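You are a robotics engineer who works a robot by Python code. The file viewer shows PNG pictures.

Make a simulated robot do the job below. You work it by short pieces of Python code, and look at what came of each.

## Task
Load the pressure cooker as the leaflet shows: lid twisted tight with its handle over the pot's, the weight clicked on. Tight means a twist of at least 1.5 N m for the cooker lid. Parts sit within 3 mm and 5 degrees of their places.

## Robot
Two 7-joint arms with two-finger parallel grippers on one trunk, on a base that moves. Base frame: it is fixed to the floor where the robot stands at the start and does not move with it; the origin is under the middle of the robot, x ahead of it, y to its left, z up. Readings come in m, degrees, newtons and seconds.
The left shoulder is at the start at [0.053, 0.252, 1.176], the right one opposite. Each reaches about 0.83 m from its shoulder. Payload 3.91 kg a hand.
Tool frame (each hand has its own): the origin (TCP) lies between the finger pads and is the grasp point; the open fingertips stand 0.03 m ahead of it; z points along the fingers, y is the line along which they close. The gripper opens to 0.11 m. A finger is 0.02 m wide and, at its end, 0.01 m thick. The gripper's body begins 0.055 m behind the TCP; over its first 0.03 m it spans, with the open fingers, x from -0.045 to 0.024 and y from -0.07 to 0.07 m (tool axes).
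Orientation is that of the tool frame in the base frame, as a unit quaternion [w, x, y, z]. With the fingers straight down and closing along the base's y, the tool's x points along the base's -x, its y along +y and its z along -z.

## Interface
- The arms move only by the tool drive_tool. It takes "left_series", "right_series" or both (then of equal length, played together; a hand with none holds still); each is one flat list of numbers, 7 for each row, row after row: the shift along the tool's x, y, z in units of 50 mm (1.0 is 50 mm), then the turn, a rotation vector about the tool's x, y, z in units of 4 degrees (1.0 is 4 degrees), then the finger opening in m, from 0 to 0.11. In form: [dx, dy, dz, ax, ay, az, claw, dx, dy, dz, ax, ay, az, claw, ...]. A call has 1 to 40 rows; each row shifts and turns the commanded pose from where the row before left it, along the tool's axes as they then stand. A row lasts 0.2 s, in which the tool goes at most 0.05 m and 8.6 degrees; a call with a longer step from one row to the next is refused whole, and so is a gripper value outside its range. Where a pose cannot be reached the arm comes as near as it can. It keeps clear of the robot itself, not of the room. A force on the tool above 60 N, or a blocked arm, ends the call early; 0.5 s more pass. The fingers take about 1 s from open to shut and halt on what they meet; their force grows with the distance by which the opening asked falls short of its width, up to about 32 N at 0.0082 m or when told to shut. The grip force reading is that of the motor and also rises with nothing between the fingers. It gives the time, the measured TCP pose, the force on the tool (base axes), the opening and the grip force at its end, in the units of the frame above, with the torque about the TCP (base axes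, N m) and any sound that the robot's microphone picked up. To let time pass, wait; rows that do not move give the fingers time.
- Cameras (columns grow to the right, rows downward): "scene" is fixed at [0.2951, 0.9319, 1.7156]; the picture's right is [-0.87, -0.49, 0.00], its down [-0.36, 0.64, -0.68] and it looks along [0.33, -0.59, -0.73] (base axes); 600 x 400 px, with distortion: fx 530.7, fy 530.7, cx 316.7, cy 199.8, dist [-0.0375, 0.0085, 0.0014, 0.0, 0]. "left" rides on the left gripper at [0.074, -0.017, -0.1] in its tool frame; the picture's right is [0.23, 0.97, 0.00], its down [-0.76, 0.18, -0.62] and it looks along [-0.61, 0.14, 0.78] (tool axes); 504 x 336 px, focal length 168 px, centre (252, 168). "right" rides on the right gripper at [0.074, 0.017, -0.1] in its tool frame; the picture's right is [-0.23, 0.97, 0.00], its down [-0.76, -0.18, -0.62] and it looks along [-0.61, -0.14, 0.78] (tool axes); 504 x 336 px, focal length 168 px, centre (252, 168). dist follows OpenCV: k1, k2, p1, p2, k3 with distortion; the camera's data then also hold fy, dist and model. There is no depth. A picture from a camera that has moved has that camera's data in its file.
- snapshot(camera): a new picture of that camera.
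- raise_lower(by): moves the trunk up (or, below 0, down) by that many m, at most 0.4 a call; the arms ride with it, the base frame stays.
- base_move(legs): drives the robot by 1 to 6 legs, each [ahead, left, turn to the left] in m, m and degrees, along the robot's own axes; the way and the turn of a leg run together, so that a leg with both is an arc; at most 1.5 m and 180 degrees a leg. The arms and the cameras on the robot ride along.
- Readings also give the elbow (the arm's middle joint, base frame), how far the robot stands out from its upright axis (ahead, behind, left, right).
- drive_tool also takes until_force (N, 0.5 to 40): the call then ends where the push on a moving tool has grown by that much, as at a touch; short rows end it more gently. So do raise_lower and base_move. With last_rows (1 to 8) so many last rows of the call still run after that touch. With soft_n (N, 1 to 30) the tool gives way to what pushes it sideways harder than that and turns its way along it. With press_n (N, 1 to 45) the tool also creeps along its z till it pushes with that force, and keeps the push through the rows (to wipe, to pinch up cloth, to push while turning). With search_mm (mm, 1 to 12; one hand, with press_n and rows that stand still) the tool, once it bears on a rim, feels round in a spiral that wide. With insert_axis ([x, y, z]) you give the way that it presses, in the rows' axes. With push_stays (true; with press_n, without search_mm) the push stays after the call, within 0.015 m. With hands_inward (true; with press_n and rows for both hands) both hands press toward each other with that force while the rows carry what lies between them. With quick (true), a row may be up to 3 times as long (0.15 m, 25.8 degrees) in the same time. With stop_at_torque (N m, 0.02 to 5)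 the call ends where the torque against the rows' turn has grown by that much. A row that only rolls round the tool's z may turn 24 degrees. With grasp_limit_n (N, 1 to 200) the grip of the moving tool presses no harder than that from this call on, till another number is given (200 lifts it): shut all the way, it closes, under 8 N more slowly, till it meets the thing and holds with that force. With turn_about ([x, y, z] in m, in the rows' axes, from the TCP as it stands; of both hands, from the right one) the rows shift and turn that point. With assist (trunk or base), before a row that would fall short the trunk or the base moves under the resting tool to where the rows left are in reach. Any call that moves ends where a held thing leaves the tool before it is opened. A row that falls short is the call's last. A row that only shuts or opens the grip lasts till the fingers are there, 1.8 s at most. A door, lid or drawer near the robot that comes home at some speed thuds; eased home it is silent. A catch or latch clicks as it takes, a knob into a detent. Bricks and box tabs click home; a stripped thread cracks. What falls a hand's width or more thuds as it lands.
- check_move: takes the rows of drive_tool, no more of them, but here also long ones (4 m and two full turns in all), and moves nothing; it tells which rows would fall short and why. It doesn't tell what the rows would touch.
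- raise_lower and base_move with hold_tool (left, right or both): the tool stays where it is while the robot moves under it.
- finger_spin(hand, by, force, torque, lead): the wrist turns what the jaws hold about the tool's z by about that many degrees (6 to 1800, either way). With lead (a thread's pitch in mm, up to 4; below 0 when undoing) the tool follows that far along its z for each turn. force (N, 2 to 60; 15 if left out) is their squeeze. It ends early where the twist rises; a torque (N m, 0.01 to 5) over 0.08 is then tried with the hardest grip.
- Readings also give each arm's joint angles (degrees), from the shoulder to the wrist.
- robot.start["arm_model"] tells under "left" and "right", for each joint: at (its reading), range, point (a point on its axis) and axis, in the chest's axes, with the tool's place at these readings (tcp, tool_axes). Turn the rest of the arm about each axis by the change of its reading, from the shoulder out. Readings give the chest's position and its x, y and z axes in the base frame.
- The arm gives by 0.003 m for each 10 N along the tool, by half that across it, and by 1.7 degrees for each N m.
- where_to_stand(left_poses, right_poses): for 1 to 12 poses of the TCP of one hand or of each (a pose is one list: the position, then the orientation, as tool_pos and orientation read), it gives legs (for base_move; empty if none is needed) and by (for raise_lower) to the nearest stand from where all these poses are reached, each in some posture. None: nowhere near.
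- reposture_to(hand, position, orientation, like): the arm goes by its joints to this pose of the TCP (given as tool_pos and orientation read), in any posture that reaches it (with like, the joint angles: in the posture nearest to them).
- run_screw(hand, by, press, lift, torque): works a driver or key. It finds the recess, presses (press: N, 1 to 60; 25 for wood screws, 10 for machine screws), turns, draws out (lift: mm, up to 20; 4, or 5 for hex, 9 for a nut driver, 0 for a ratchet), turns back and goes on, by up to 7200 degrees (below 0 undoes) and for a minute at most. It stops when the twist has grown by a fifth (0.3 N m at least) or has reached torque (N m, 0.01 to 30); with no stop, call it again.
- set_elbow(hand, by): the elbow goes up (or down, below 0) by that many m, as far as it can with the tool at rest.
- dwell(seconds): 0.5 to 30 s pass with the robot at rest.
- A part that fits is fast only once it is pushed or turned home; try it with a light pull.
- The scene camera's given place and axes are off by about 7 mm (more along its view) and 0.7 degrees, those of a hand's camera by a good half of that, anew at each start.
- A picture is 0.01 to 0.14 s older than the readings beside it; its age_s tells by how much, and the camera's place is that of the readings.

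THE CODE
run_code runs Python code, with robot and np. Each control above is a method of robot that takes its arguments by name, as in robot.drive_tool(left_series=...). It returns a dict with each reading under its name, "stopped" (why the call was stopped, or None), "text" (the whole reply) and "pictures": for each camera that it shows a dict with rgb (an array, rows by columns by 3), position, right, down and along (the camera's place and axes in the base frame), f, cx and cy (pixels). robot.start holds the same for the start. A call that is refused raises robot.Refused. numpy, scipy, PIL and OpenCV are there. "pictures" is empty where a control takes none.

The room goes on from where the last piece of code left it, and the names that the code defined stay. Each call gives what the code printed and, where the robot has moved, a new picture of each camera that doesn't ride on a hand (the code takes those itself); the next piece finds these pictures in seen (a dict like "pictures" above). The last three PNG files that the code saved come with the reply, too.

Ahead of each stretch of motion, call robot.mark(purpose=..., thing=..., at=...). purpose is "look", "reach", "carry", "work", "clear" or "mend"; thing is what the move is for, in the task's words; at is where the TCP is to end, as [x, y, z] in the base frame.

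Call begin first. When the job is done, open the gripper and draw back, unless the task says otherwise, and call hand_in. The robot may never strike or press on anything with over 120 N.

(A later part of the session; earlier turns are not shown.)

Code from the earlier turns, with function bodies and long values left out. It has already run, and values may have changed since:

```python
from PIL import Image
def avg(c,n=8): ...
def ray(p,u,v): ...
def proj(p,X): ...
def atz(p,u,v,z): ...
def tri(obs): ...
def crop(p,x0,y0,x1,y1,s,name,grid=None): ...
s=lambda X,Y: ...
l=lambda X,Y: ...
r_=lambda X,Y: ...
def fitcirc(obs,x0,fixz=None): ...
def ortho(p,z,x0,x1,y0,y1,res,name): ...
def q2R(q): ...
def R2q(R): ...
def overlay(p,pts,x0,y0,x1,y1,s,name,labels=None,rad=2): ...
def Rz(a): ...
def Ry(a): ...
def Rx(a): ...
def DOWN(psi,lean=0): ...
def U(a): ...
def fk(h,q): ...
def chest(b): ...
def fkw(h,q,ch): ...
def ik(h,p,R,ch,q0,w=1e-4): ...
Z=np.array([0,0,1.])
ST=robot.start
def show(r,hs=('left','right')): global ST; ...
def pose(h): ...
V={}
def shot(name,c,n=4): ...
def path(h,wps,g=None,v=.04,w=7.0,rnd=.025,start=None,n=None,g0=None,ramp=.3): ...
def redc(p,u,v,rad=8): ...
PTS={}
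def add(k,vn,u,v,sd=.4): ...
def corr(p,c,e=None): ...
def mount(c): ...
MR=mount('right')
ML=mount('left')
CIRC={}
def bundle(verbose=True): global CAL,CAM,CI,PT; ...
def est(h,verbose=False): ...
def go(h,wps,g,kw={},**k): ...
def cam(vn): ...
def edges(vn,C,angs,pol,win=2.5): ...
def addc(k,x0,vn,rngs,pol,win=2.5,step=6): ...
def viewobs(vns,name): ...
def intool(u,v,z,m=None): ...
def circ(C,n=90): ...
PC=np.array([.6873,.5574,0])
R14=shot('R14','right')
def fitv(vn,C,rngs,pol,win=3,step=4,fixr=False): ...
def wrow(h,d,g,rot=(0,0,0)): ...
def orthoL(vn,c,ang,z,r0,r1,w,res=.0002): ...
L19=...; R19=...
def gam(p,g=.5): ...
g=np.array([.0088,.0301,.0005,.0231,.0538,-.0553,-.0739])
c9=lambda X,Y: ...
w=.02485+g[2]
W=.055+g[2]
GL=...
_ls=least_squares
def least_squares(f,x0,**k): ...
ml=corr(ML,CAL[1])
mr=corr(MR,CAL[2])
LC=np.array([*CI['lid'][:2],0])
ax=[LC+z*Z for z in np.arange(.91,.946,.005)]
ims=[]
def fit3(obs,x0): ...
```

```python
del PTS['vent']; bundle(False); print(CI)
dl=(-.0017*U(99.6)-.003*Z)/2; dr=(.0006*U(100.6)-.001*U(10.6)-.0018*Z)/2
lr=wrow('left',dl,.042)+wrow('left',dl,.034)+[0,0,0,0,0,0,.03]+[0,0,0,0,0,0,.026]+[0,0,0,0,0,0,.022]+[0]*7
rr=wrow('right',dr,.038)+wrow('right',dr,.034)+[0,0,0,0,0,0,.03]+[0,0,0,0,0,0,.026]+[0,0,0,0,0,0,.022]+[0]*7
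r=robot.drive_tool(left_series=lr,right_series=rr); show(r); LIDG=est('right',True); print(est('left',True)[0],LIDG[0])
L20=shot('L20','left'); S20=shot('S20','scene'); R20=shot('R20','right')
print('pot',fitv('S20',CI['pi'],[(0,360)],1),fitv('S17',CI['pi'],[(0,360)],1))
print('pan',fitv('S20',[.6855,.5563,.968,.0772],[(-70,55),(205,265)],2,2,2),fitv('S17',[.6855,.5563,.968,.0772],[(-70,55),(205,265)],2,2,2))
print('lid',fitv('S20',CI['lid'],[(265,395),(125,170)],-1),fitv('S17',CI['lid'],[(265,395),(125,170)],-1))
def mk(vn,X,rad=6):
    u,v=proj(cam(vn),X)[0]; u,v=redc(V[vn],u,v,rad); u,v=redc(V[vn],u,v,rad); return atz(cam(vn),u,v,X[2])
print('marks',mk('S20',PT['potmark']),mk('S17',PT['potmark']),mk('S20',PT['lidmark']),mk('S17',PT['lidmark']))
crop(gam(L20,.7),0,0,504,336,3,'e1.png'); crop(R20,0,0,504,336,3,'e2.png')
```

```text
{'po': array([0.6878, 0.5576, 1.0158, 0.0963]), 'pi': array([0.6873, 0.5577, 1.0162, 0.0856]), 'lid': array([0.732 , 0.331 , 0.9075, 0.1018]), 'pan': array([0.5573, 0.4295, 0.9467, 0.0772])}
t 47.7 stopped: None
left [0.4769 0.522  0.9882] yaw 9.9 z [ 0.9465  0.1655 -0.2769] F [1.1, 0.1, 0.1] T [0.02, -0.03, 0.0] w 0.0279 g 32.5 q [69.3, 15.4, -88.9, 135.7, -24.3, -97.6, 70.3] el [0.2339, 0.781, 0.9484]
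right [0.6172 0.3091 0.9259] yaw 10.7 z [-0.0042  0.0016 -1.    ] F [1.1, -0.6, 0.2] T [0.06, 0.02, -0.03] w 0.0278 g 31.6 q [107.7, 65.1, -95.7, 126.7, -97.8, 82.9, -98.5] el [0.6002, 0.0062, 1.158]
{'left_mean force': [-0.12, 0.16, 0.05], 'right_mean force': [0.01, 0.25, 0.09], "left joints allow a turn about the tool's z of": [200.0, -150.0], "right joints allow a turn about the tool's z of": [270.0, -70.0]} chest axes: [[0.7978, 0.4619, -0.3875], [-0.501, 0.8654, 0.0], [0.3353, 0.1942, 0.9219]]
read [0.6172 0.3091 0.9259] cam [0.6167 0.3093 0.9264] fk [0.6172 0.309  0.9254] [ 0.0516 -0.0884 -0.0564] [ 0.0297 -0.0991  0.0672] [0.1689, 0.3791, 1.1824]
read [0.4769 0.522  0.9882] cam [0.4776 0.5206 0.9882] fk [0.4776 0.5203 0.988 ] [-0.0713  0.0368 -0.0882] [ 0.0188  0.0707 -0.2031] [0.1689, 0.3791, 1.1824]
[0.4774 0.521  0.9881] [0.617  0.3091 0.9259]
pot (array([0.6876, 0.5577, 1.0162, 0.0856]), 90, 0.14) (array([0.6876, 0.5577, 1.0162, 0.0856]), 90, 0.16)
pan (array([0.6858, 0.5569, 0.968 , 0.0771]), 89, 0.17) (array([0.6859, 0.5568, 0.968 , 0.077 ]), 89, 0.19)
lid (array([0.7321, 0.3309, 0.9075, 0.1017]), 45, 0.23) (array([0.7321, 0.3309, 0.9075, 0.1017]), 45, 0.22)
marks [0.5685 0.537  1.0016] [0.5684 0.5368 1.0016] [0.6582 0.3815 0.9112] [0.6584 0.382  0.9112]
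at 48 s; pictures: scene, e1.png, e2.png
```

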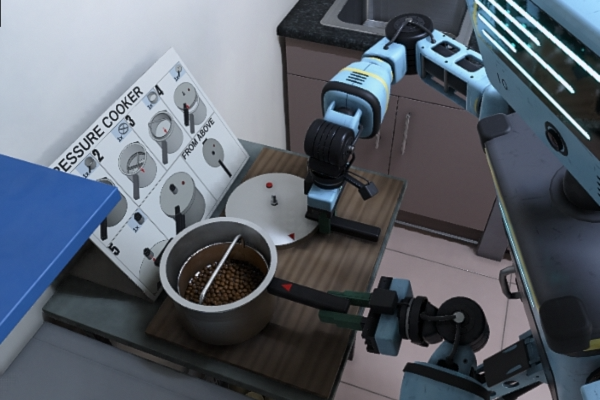

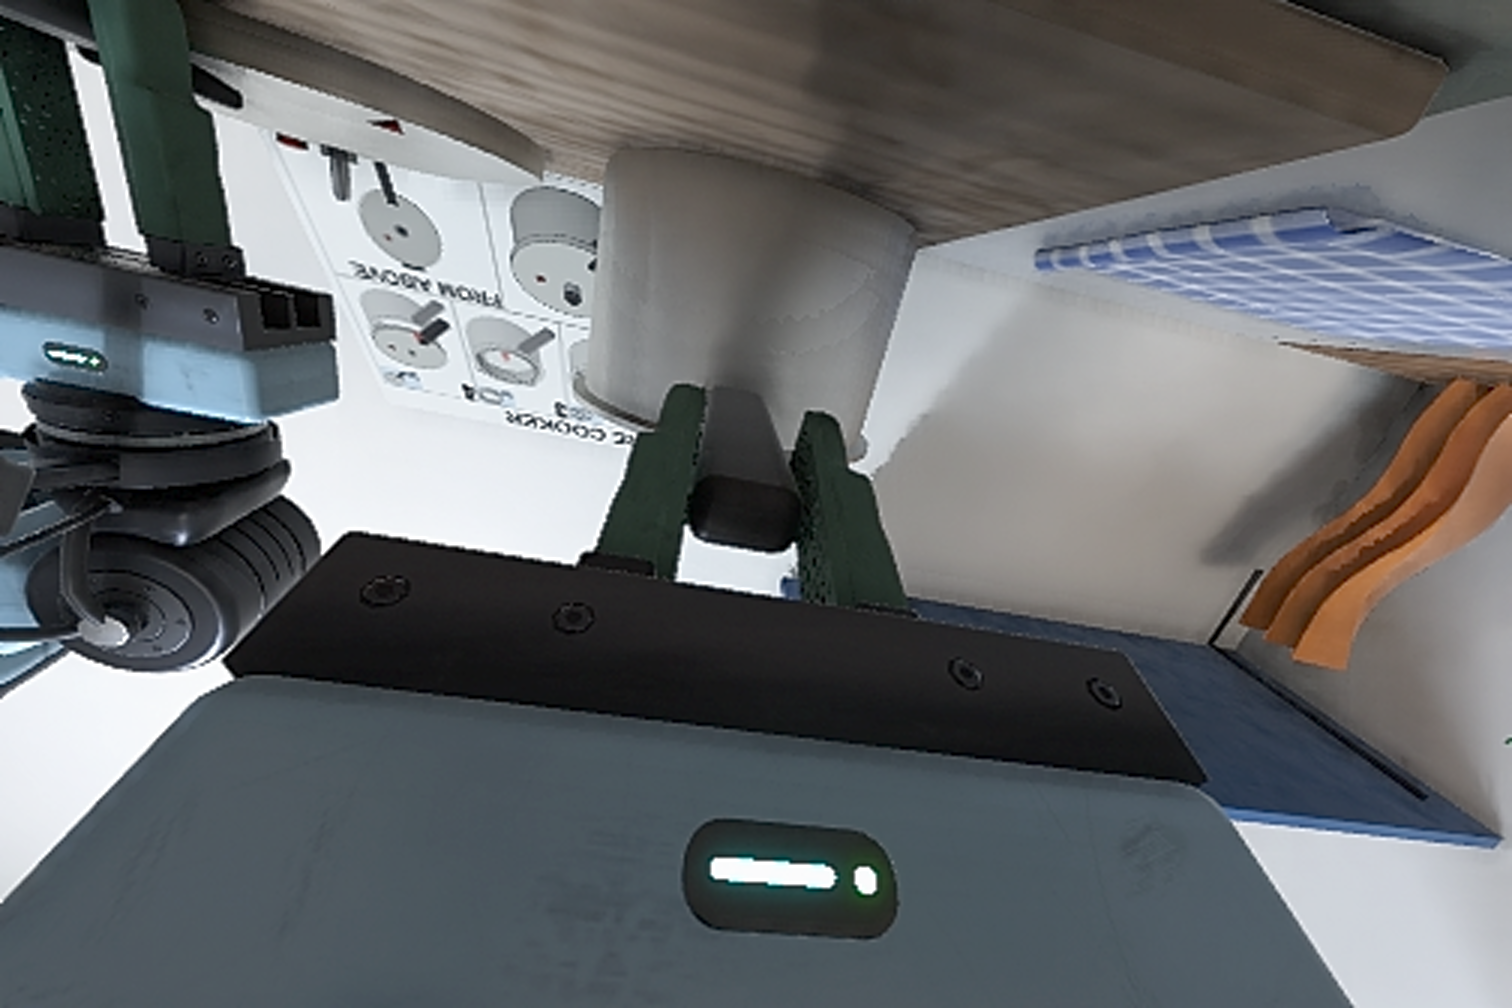

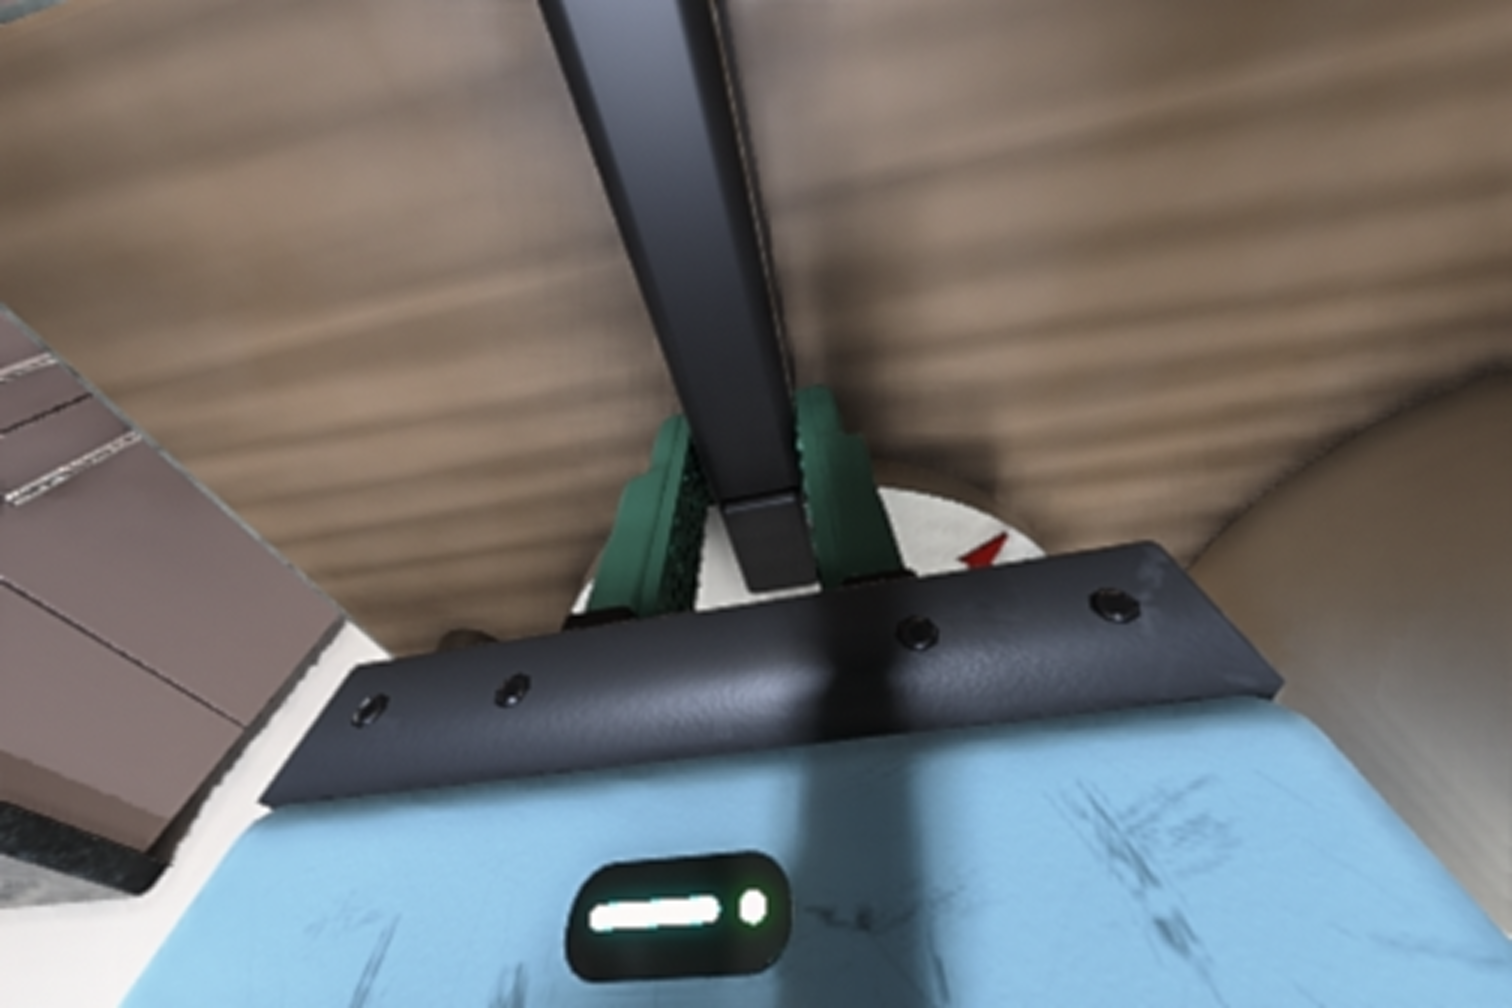

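```python
PC=np.array([.6876,.5577,0]); RG=.1171
TL=PC+RG*U(234.8)
robot.mark(purpose='carry',thing='cooker lid',at=[float(TL[0]),float(TL[1]),1.039])
go('right',[(np.array([.614,.309,1.03]),DOWN(10.7))],0,g0=0,v=.025); show(ST,['left'])
L21=shot('L21','left'); S21=shot('S21','scene'); R21=shot('R21','right')
crop(gam(L21,.7),0,0,504,336,3,'e1.png'); crop(R21,0,0,504,336,3,'e2.png')
print(redc(R20,985/3,553/3,12),redc(R21,985/3,553/3,12))
```

```text
t 49.7 stopped: None
right [0.6157 0.3094 1.0285] yaw 10.8 z [-0.0034 -0.0063 -1.    ] F [0.0, -0.1, -3.4] T [-0.05, 0.31, 0.0] w 0.0278 g 31.6 q [118.6, 65.1, -88.2, 127.3, -83.6, 94.4, -98.1] el [0.5979, 0.005, 1.1929]
{"right joints allow a turn about the tool's z of": [270.0, -70.0]} chest axes: [[0.798, 0.4621, -0.3869], [-0.5011, 0.8654, 0.0001], [0.3349, 0.1937, 0.9221]]
aim [0.614 0.309 1.03 ] est [0.6157 0.3102 1.0281]
t 49.7 stopped: None
left [0.4769 0.5219 0.9882] yaw 9.9 z [ 0.9465  0.1655 -0.2769] F [-0.5, -1.0, 0.5] T [0.03, 0.0, 0.09] w 0.0279 g 31.6 q [69.2, 15.5, -89.0, 135.7, -24.4, -97.6, 70.4] el [0.2346, 0.7797, 0.9498]
{"right joints allow a turn about the tool's z of": [270.0, -70.0]} chest axes: [[0.798, 0.4621, -0.3869], [-0.5011, 0.8654, 0.0001], [0.3349, 0.1937, 0.9221]]
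(np.float64(328.452612046817), np.float64(184.735036635265)) (np.float64(328.43349635851365), np.float64(184.56376588166498))
at 50 s; pictures: scene, e1.png, e2.png
```

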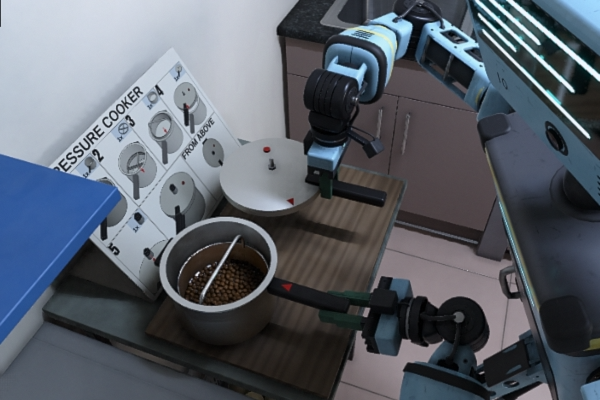

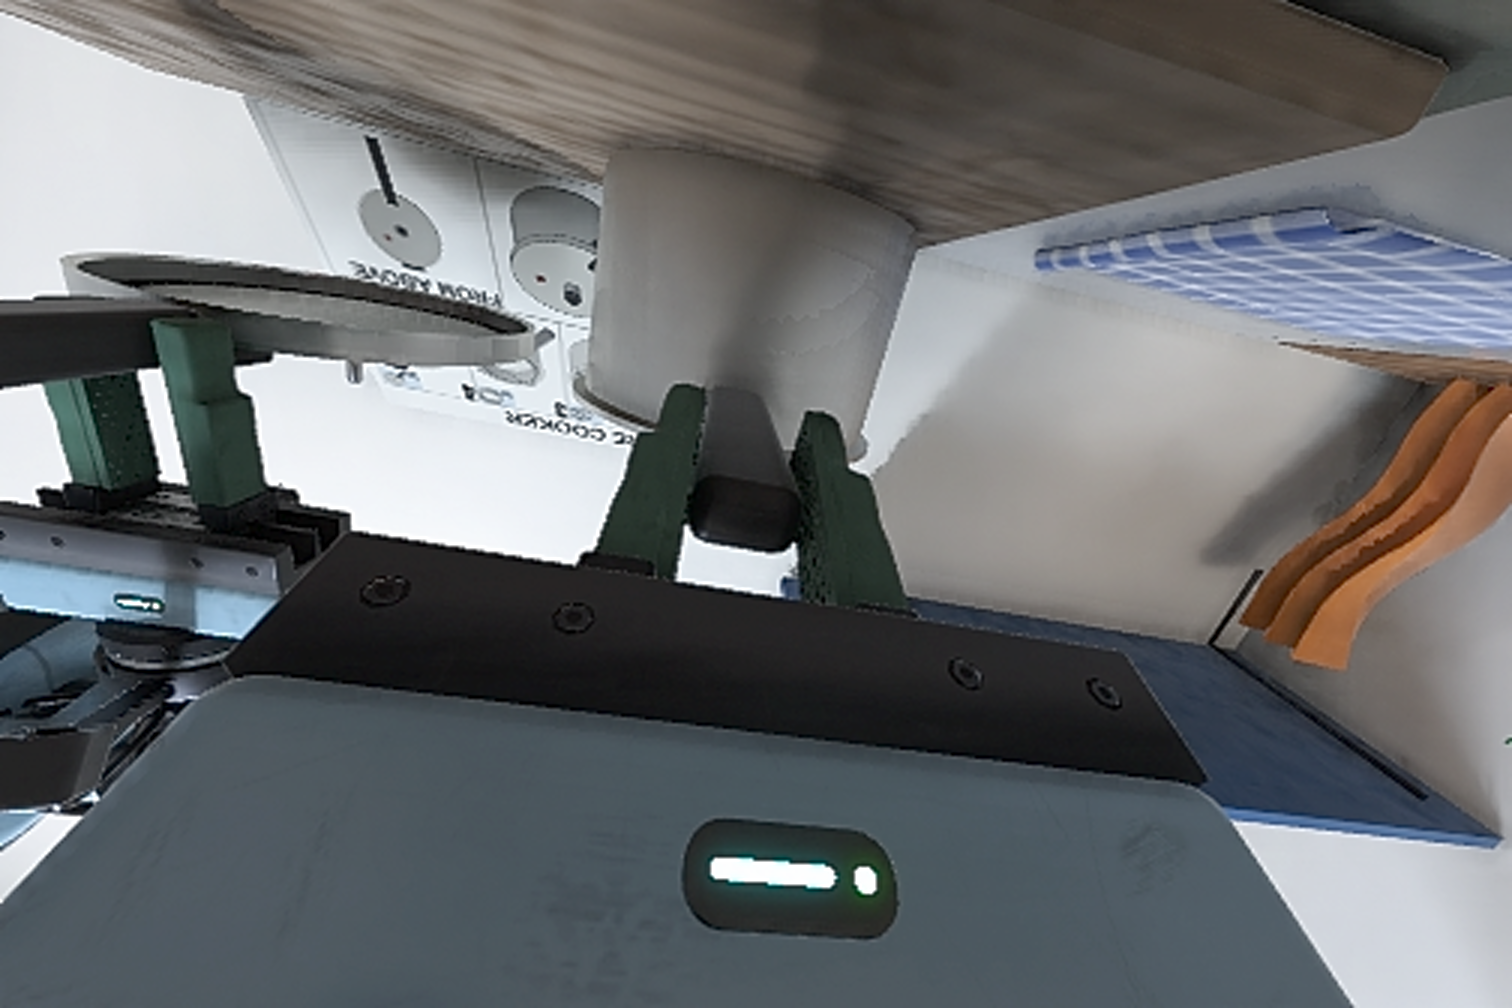

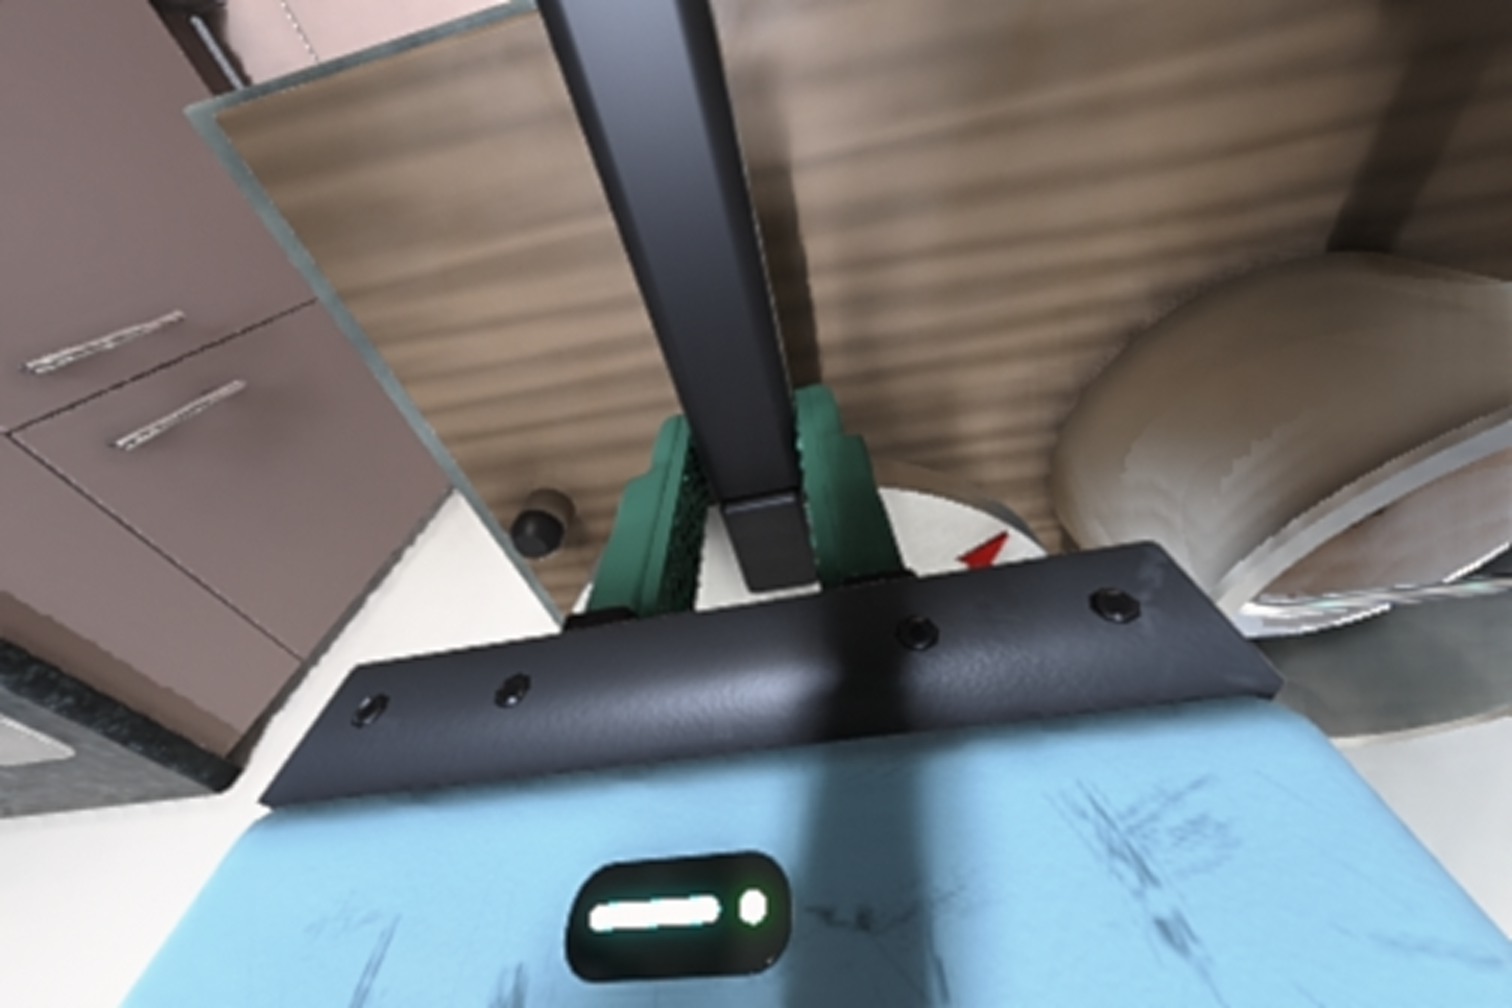

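```python
wps=[(np.array([.6155,.3095,1.082]),DOWN(11))]
for a in (.33,.66,1.):
    c=np.array([.731,.332,0])*(1-a)+PC*a; y=11+43.8*a; wps.append((c+RG*U(180+y)+1.082*Z,DOWN(y)))
wps.append((TL+1.06*Z,DOWN(54.8)))
rows=path('right',wps,g=0,g0=0,v=.025,w=5,rnd=.018); t=robot.check_move(right_series=rows)['text']; print(len(rows)//7,t)
if 'every row' in t:
    go('right',wps,0,g0=0,v=.025,w=5,rnd=.018); show(ST,['left'])
    L22=shot('L22','left'); S22=shot('S22','scene',8); R22=shot('R22','right')
    LT=LIDG[1].T@(CI['lid'][:3]-LIDG[0]); LN=LIDG[1].T@Z
    p,R=est('right',True); lc=p+R@LT; print('lid centre',lc,'normal',R@LN)
    print('lid S',fitv('S22',[*lc,.1018],[(-40,200)],-1))
    crop(gam(L22,.7),130,90,330,210,8,'e1.png'); crop(R22,0,0,504,336,3,'e2.png'); overlay(cam('S22'),circ([*PC[:2],lc[2],.1018]),130,150,400,350,6,'e3.png')
```

```text
14 every row is in reach
t 52.8 stopped: None
right [0.6191 0.4604 1.0607] yaw 54.9 z [ 0.0107  0.0011 -0.9999] F [-0.2, 0.5, -4.1] T [-0.27, 0.19, 0.01] w 0.0278 g 31.0 q [120.1, 37.8, -86.2, 107.4, -82.6, 96.3, -134.5] el [0.6454, 0.156, 1.215]
{"right joints allow a turn about the tool's z of": [310.0, -30.0]} chest axes: [[0.7982, 0.4622, -0.3863], [-0.501, 0.8654, 0.0001], [0.3344, 0.1935, 0.9224]]
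aim [0.6201 0.462  1.06  ] est [0.6194 0.4601 1.0608]
t 52.8 stopped: None
left [0.4769 0.5219 0.9882] yaw 9.9 z [ 0.9465  0.1655 -0.2769] F [-1.2, -0.4, -0.9] T [0.0, 0.0, 0.02] w 0.0279 g 32.0 q [69.2, 15.5, -89.0, 135.6, -24.4, -97.6, 70.4] el [0.2358, 0.7786, 0.9483]
{"right joints allow a turn about the tool's z of": [310.0, -30.0]} chest axes: [[0.7982, 0.4622, -0.3863], [-0.501, 0.8654, 0.0001], [0.3344, 0.1935, 0.9224]]
read [0.6191 0.4604 1.0607] cam [0.6197 0.46   1.0613] fk [0.6194 0.4598 1.0605] [-0.0477 -0.0378 -0.0956] [-0.0735 -0.0802 -0.155 ] [0.1686, 0.3797, 1.183]
lid centre [0.687  0.5558 1.0435] normal [-0.0151 -0.001   0.9999]
lid S (array([0.6871, 0.5548, 1.0435, 0.1024]), 60, 0.17)
at 53 s; pictures: scene, e1.png, e2.png, e3.png
```

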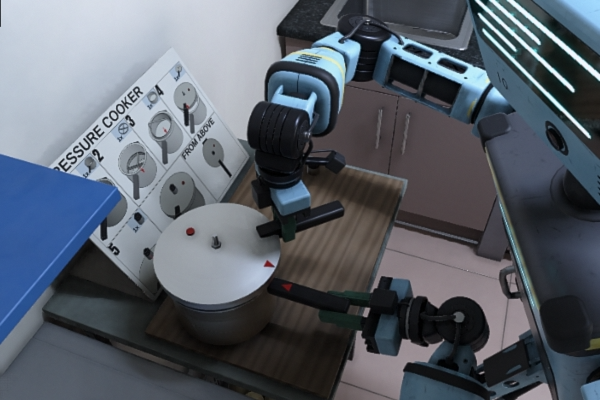

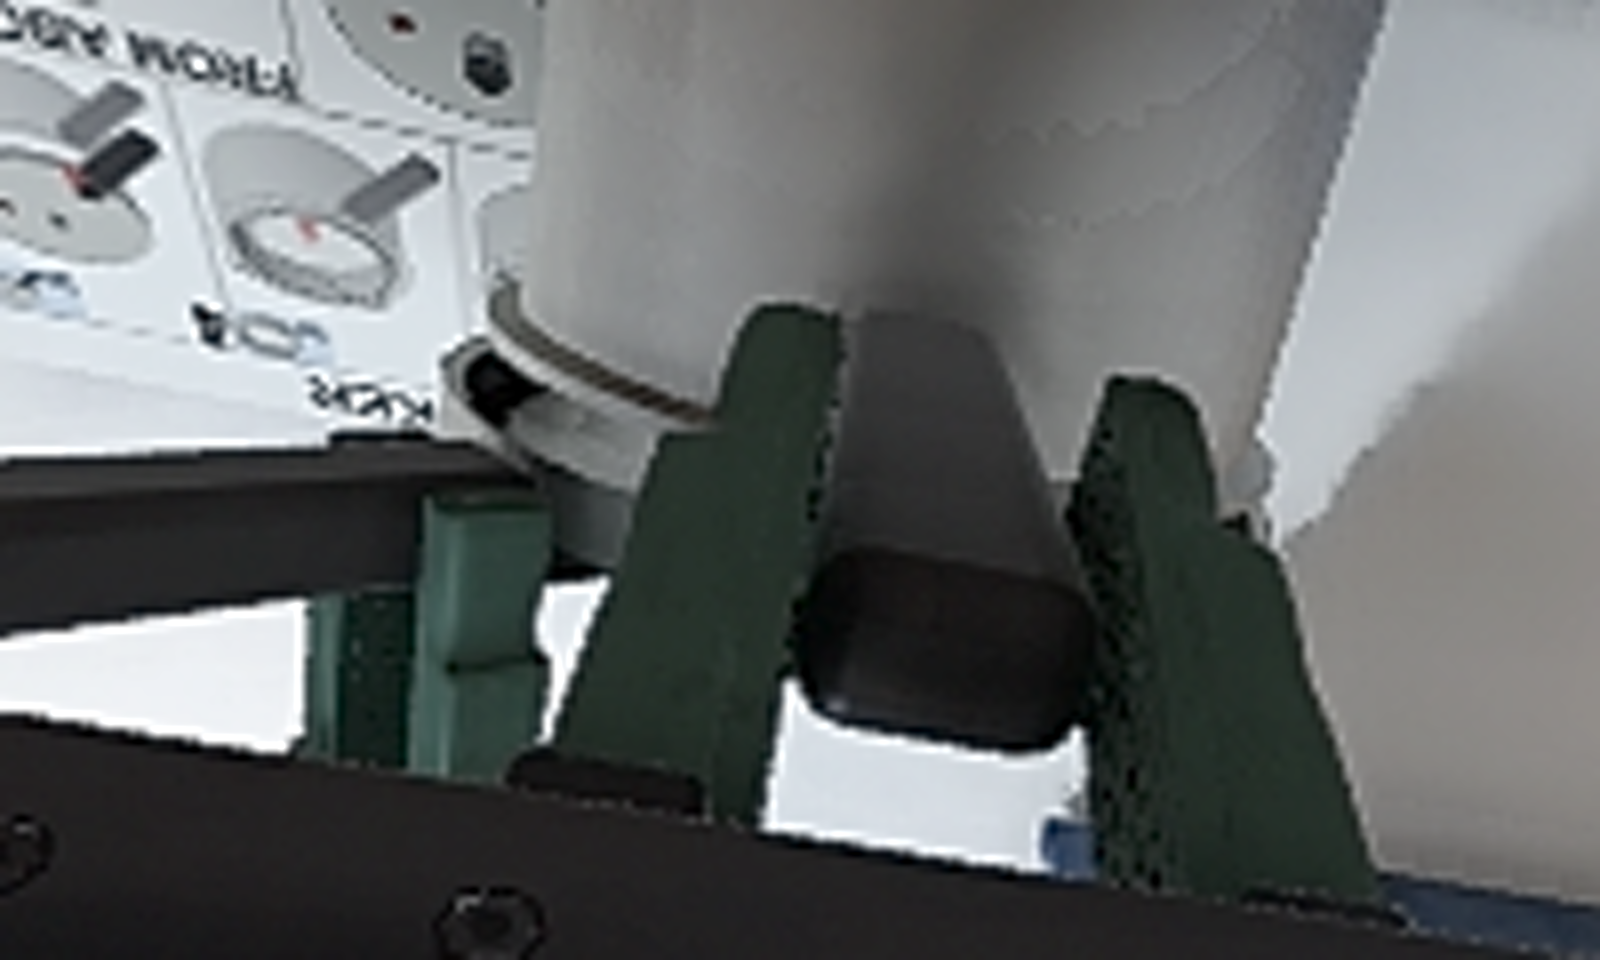

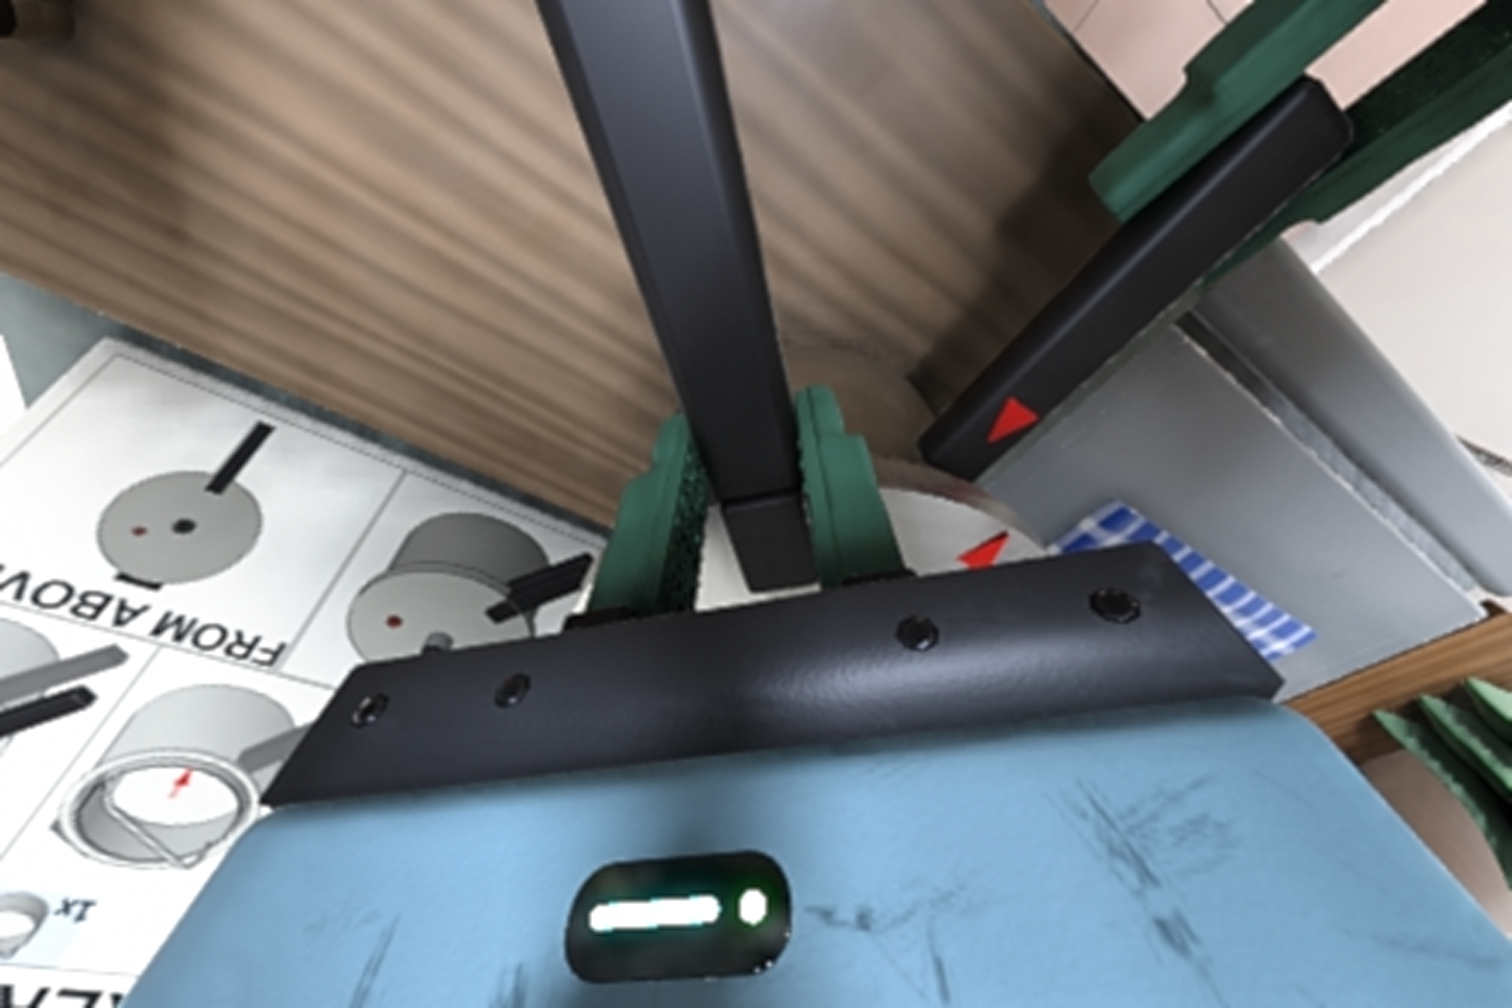

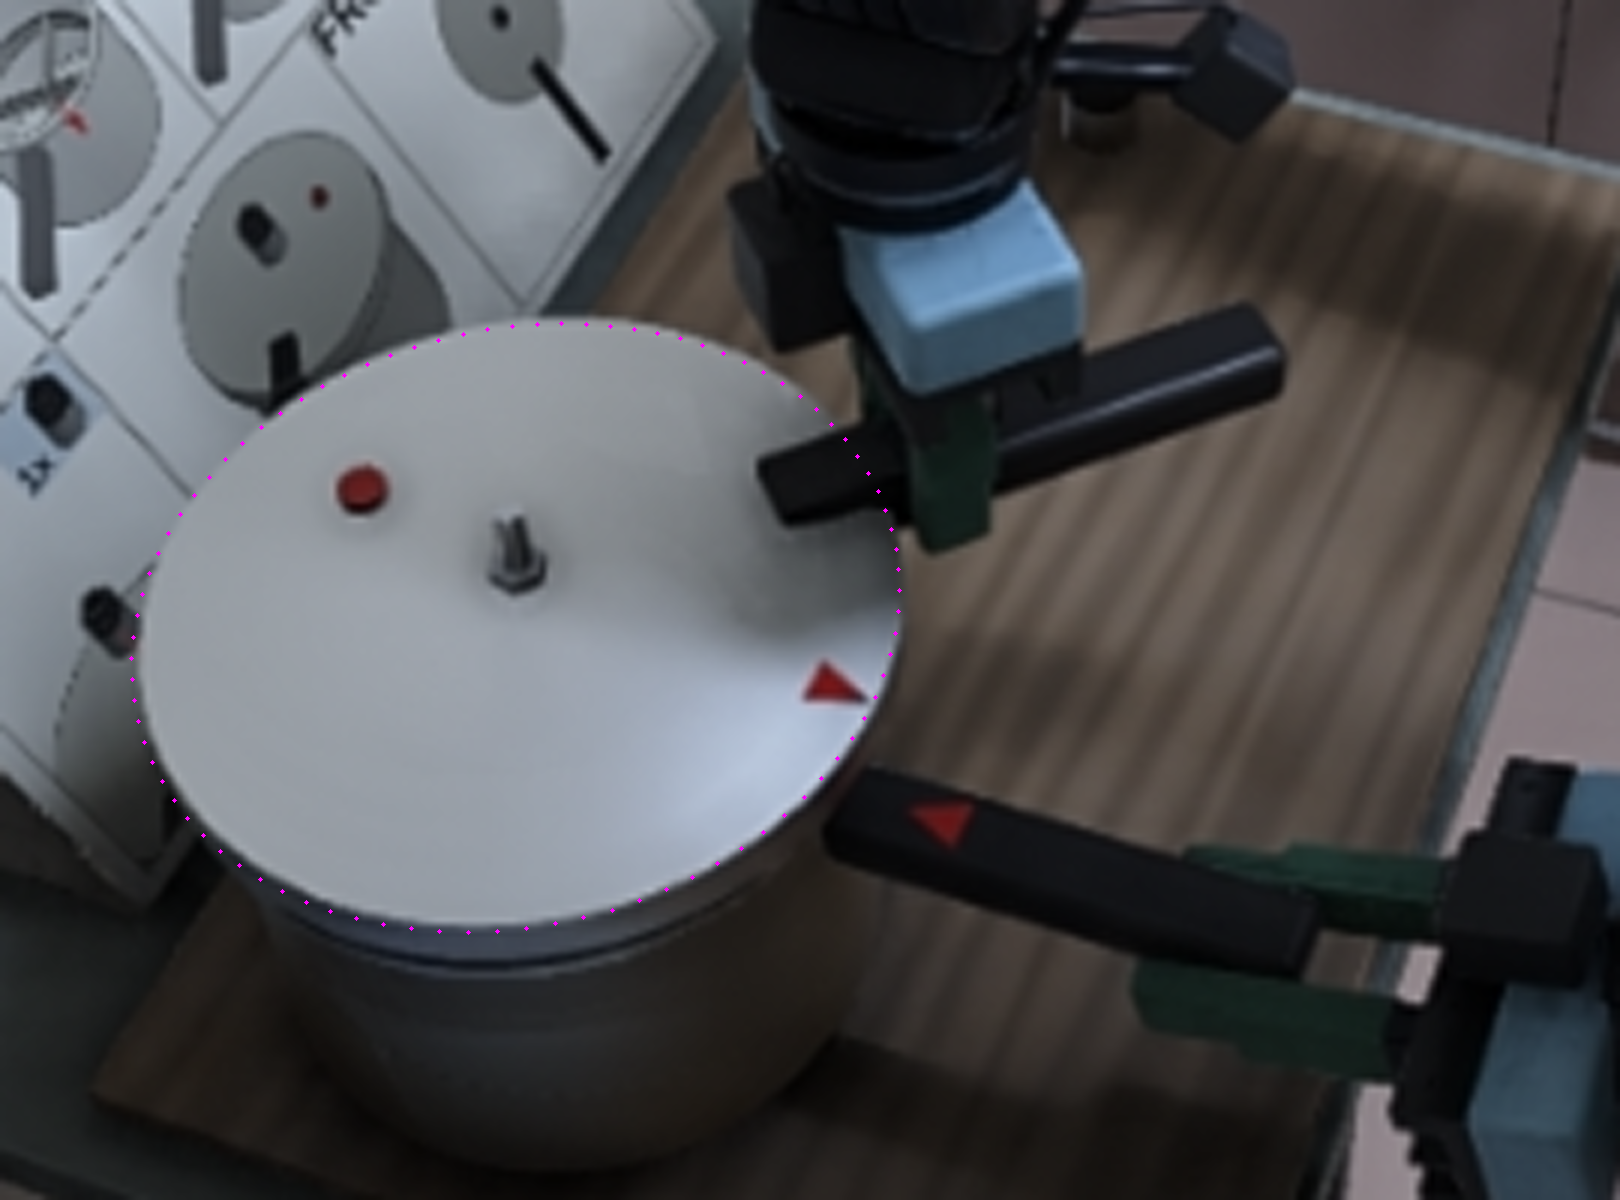

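```python
r=robot.drive_tool(right_series=wrow('right',np.array([.0008,.0024,-.007])/3,0,rot=(0,.6/3,0))*3); show(r)
def lidcheck(tag):
    shot('L'+tag,'left'); shot('S'+tag,'scene',6); shot('R'+tag,'right')
    p,R=est('right',True); lc=p+R@LT; print('lid centre',lc,'normal',R@LN)
    c=fitv('S'+tag,[*lc,.1018],[(-100,-40),(20,180)],-1); print('lid S',c)
    E=edges('S'+tag,c[0],np.r_[np.arange(-105,-55,3),np.arange(25,185,3)],-1); 
    pm=mk('S'+tag,PT['potmark']); print('potmark',pm,'mark in hand',redc(V['R'+tag],985/3,553/3,12))
    crop(gam(V['L'+tag],.7),130,90,330,210,8,'e1.png'); crop(V['R'+tag],0,0,504,336,3,'e2.png'); overlay(cam('S'+tag),circ([*PC[:2],lc[2],.1018]),130,150,400,350,6,'e3.png')
lidcheck('23')
```

```text
t 53.7 stopped: None
left [0.4769 0.5219 0.9882] yaw 9.9 z [ 0.9465  0.1655 -0.2769] F [-1.0, -0.1, -0.1] T [-0.01, 0.0, -0.01] w 0.0279 g 31.6 q [69.2, 15.5, -89.0, 135.6, -24.4, -97.6, 70.4] el [0.2358, 0.7786, 0.9483]
right [0.6204 0.464  1.0541] yaw 54.7 z [-0.0028  0.0053 -1.    ] F [0.7, -0.6, -4.2] T [-0.26, 0.17, 0.01] w 0.0278 g 31.2 q [119.3, 37.4, -86.3, 106.6, -82.7, 95.6, -134.9] el [0.6421, 0.157, 1.2103]
{"right joints allow a turn about the tool's z of": [310.0, -30.0]} chest axes: [[0.7982, 0.4622, -0.3863], [-0.501, 0.8654, 0.0001], [0.3343, 0.1935, 0.9224]]
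read [0.6204 0.464  1.0541] cam [0.6209 0.4633 1.0559] fk [0.6199 0.4637 1.0546] [-0.1    -0.0673 -0.0139] [-0.0665 -0.05    0.0403] [0.1686, 0.3797, 1.183]
lid centre [0.6879 0.5594 1.037 ] normal [-0.0016 -0.005   1.    ]
lid S (array([0.6874, 0.5586, 1.037 , 0.1015]), 55, 0.14)
potmark [0.5684 0.537  1.0016] mark in hand (np.float64(327.9629865621402), np.float64(184.79751368833658))
at 54 s; pictures: scene, e1.png, e2.png, e3.png
```

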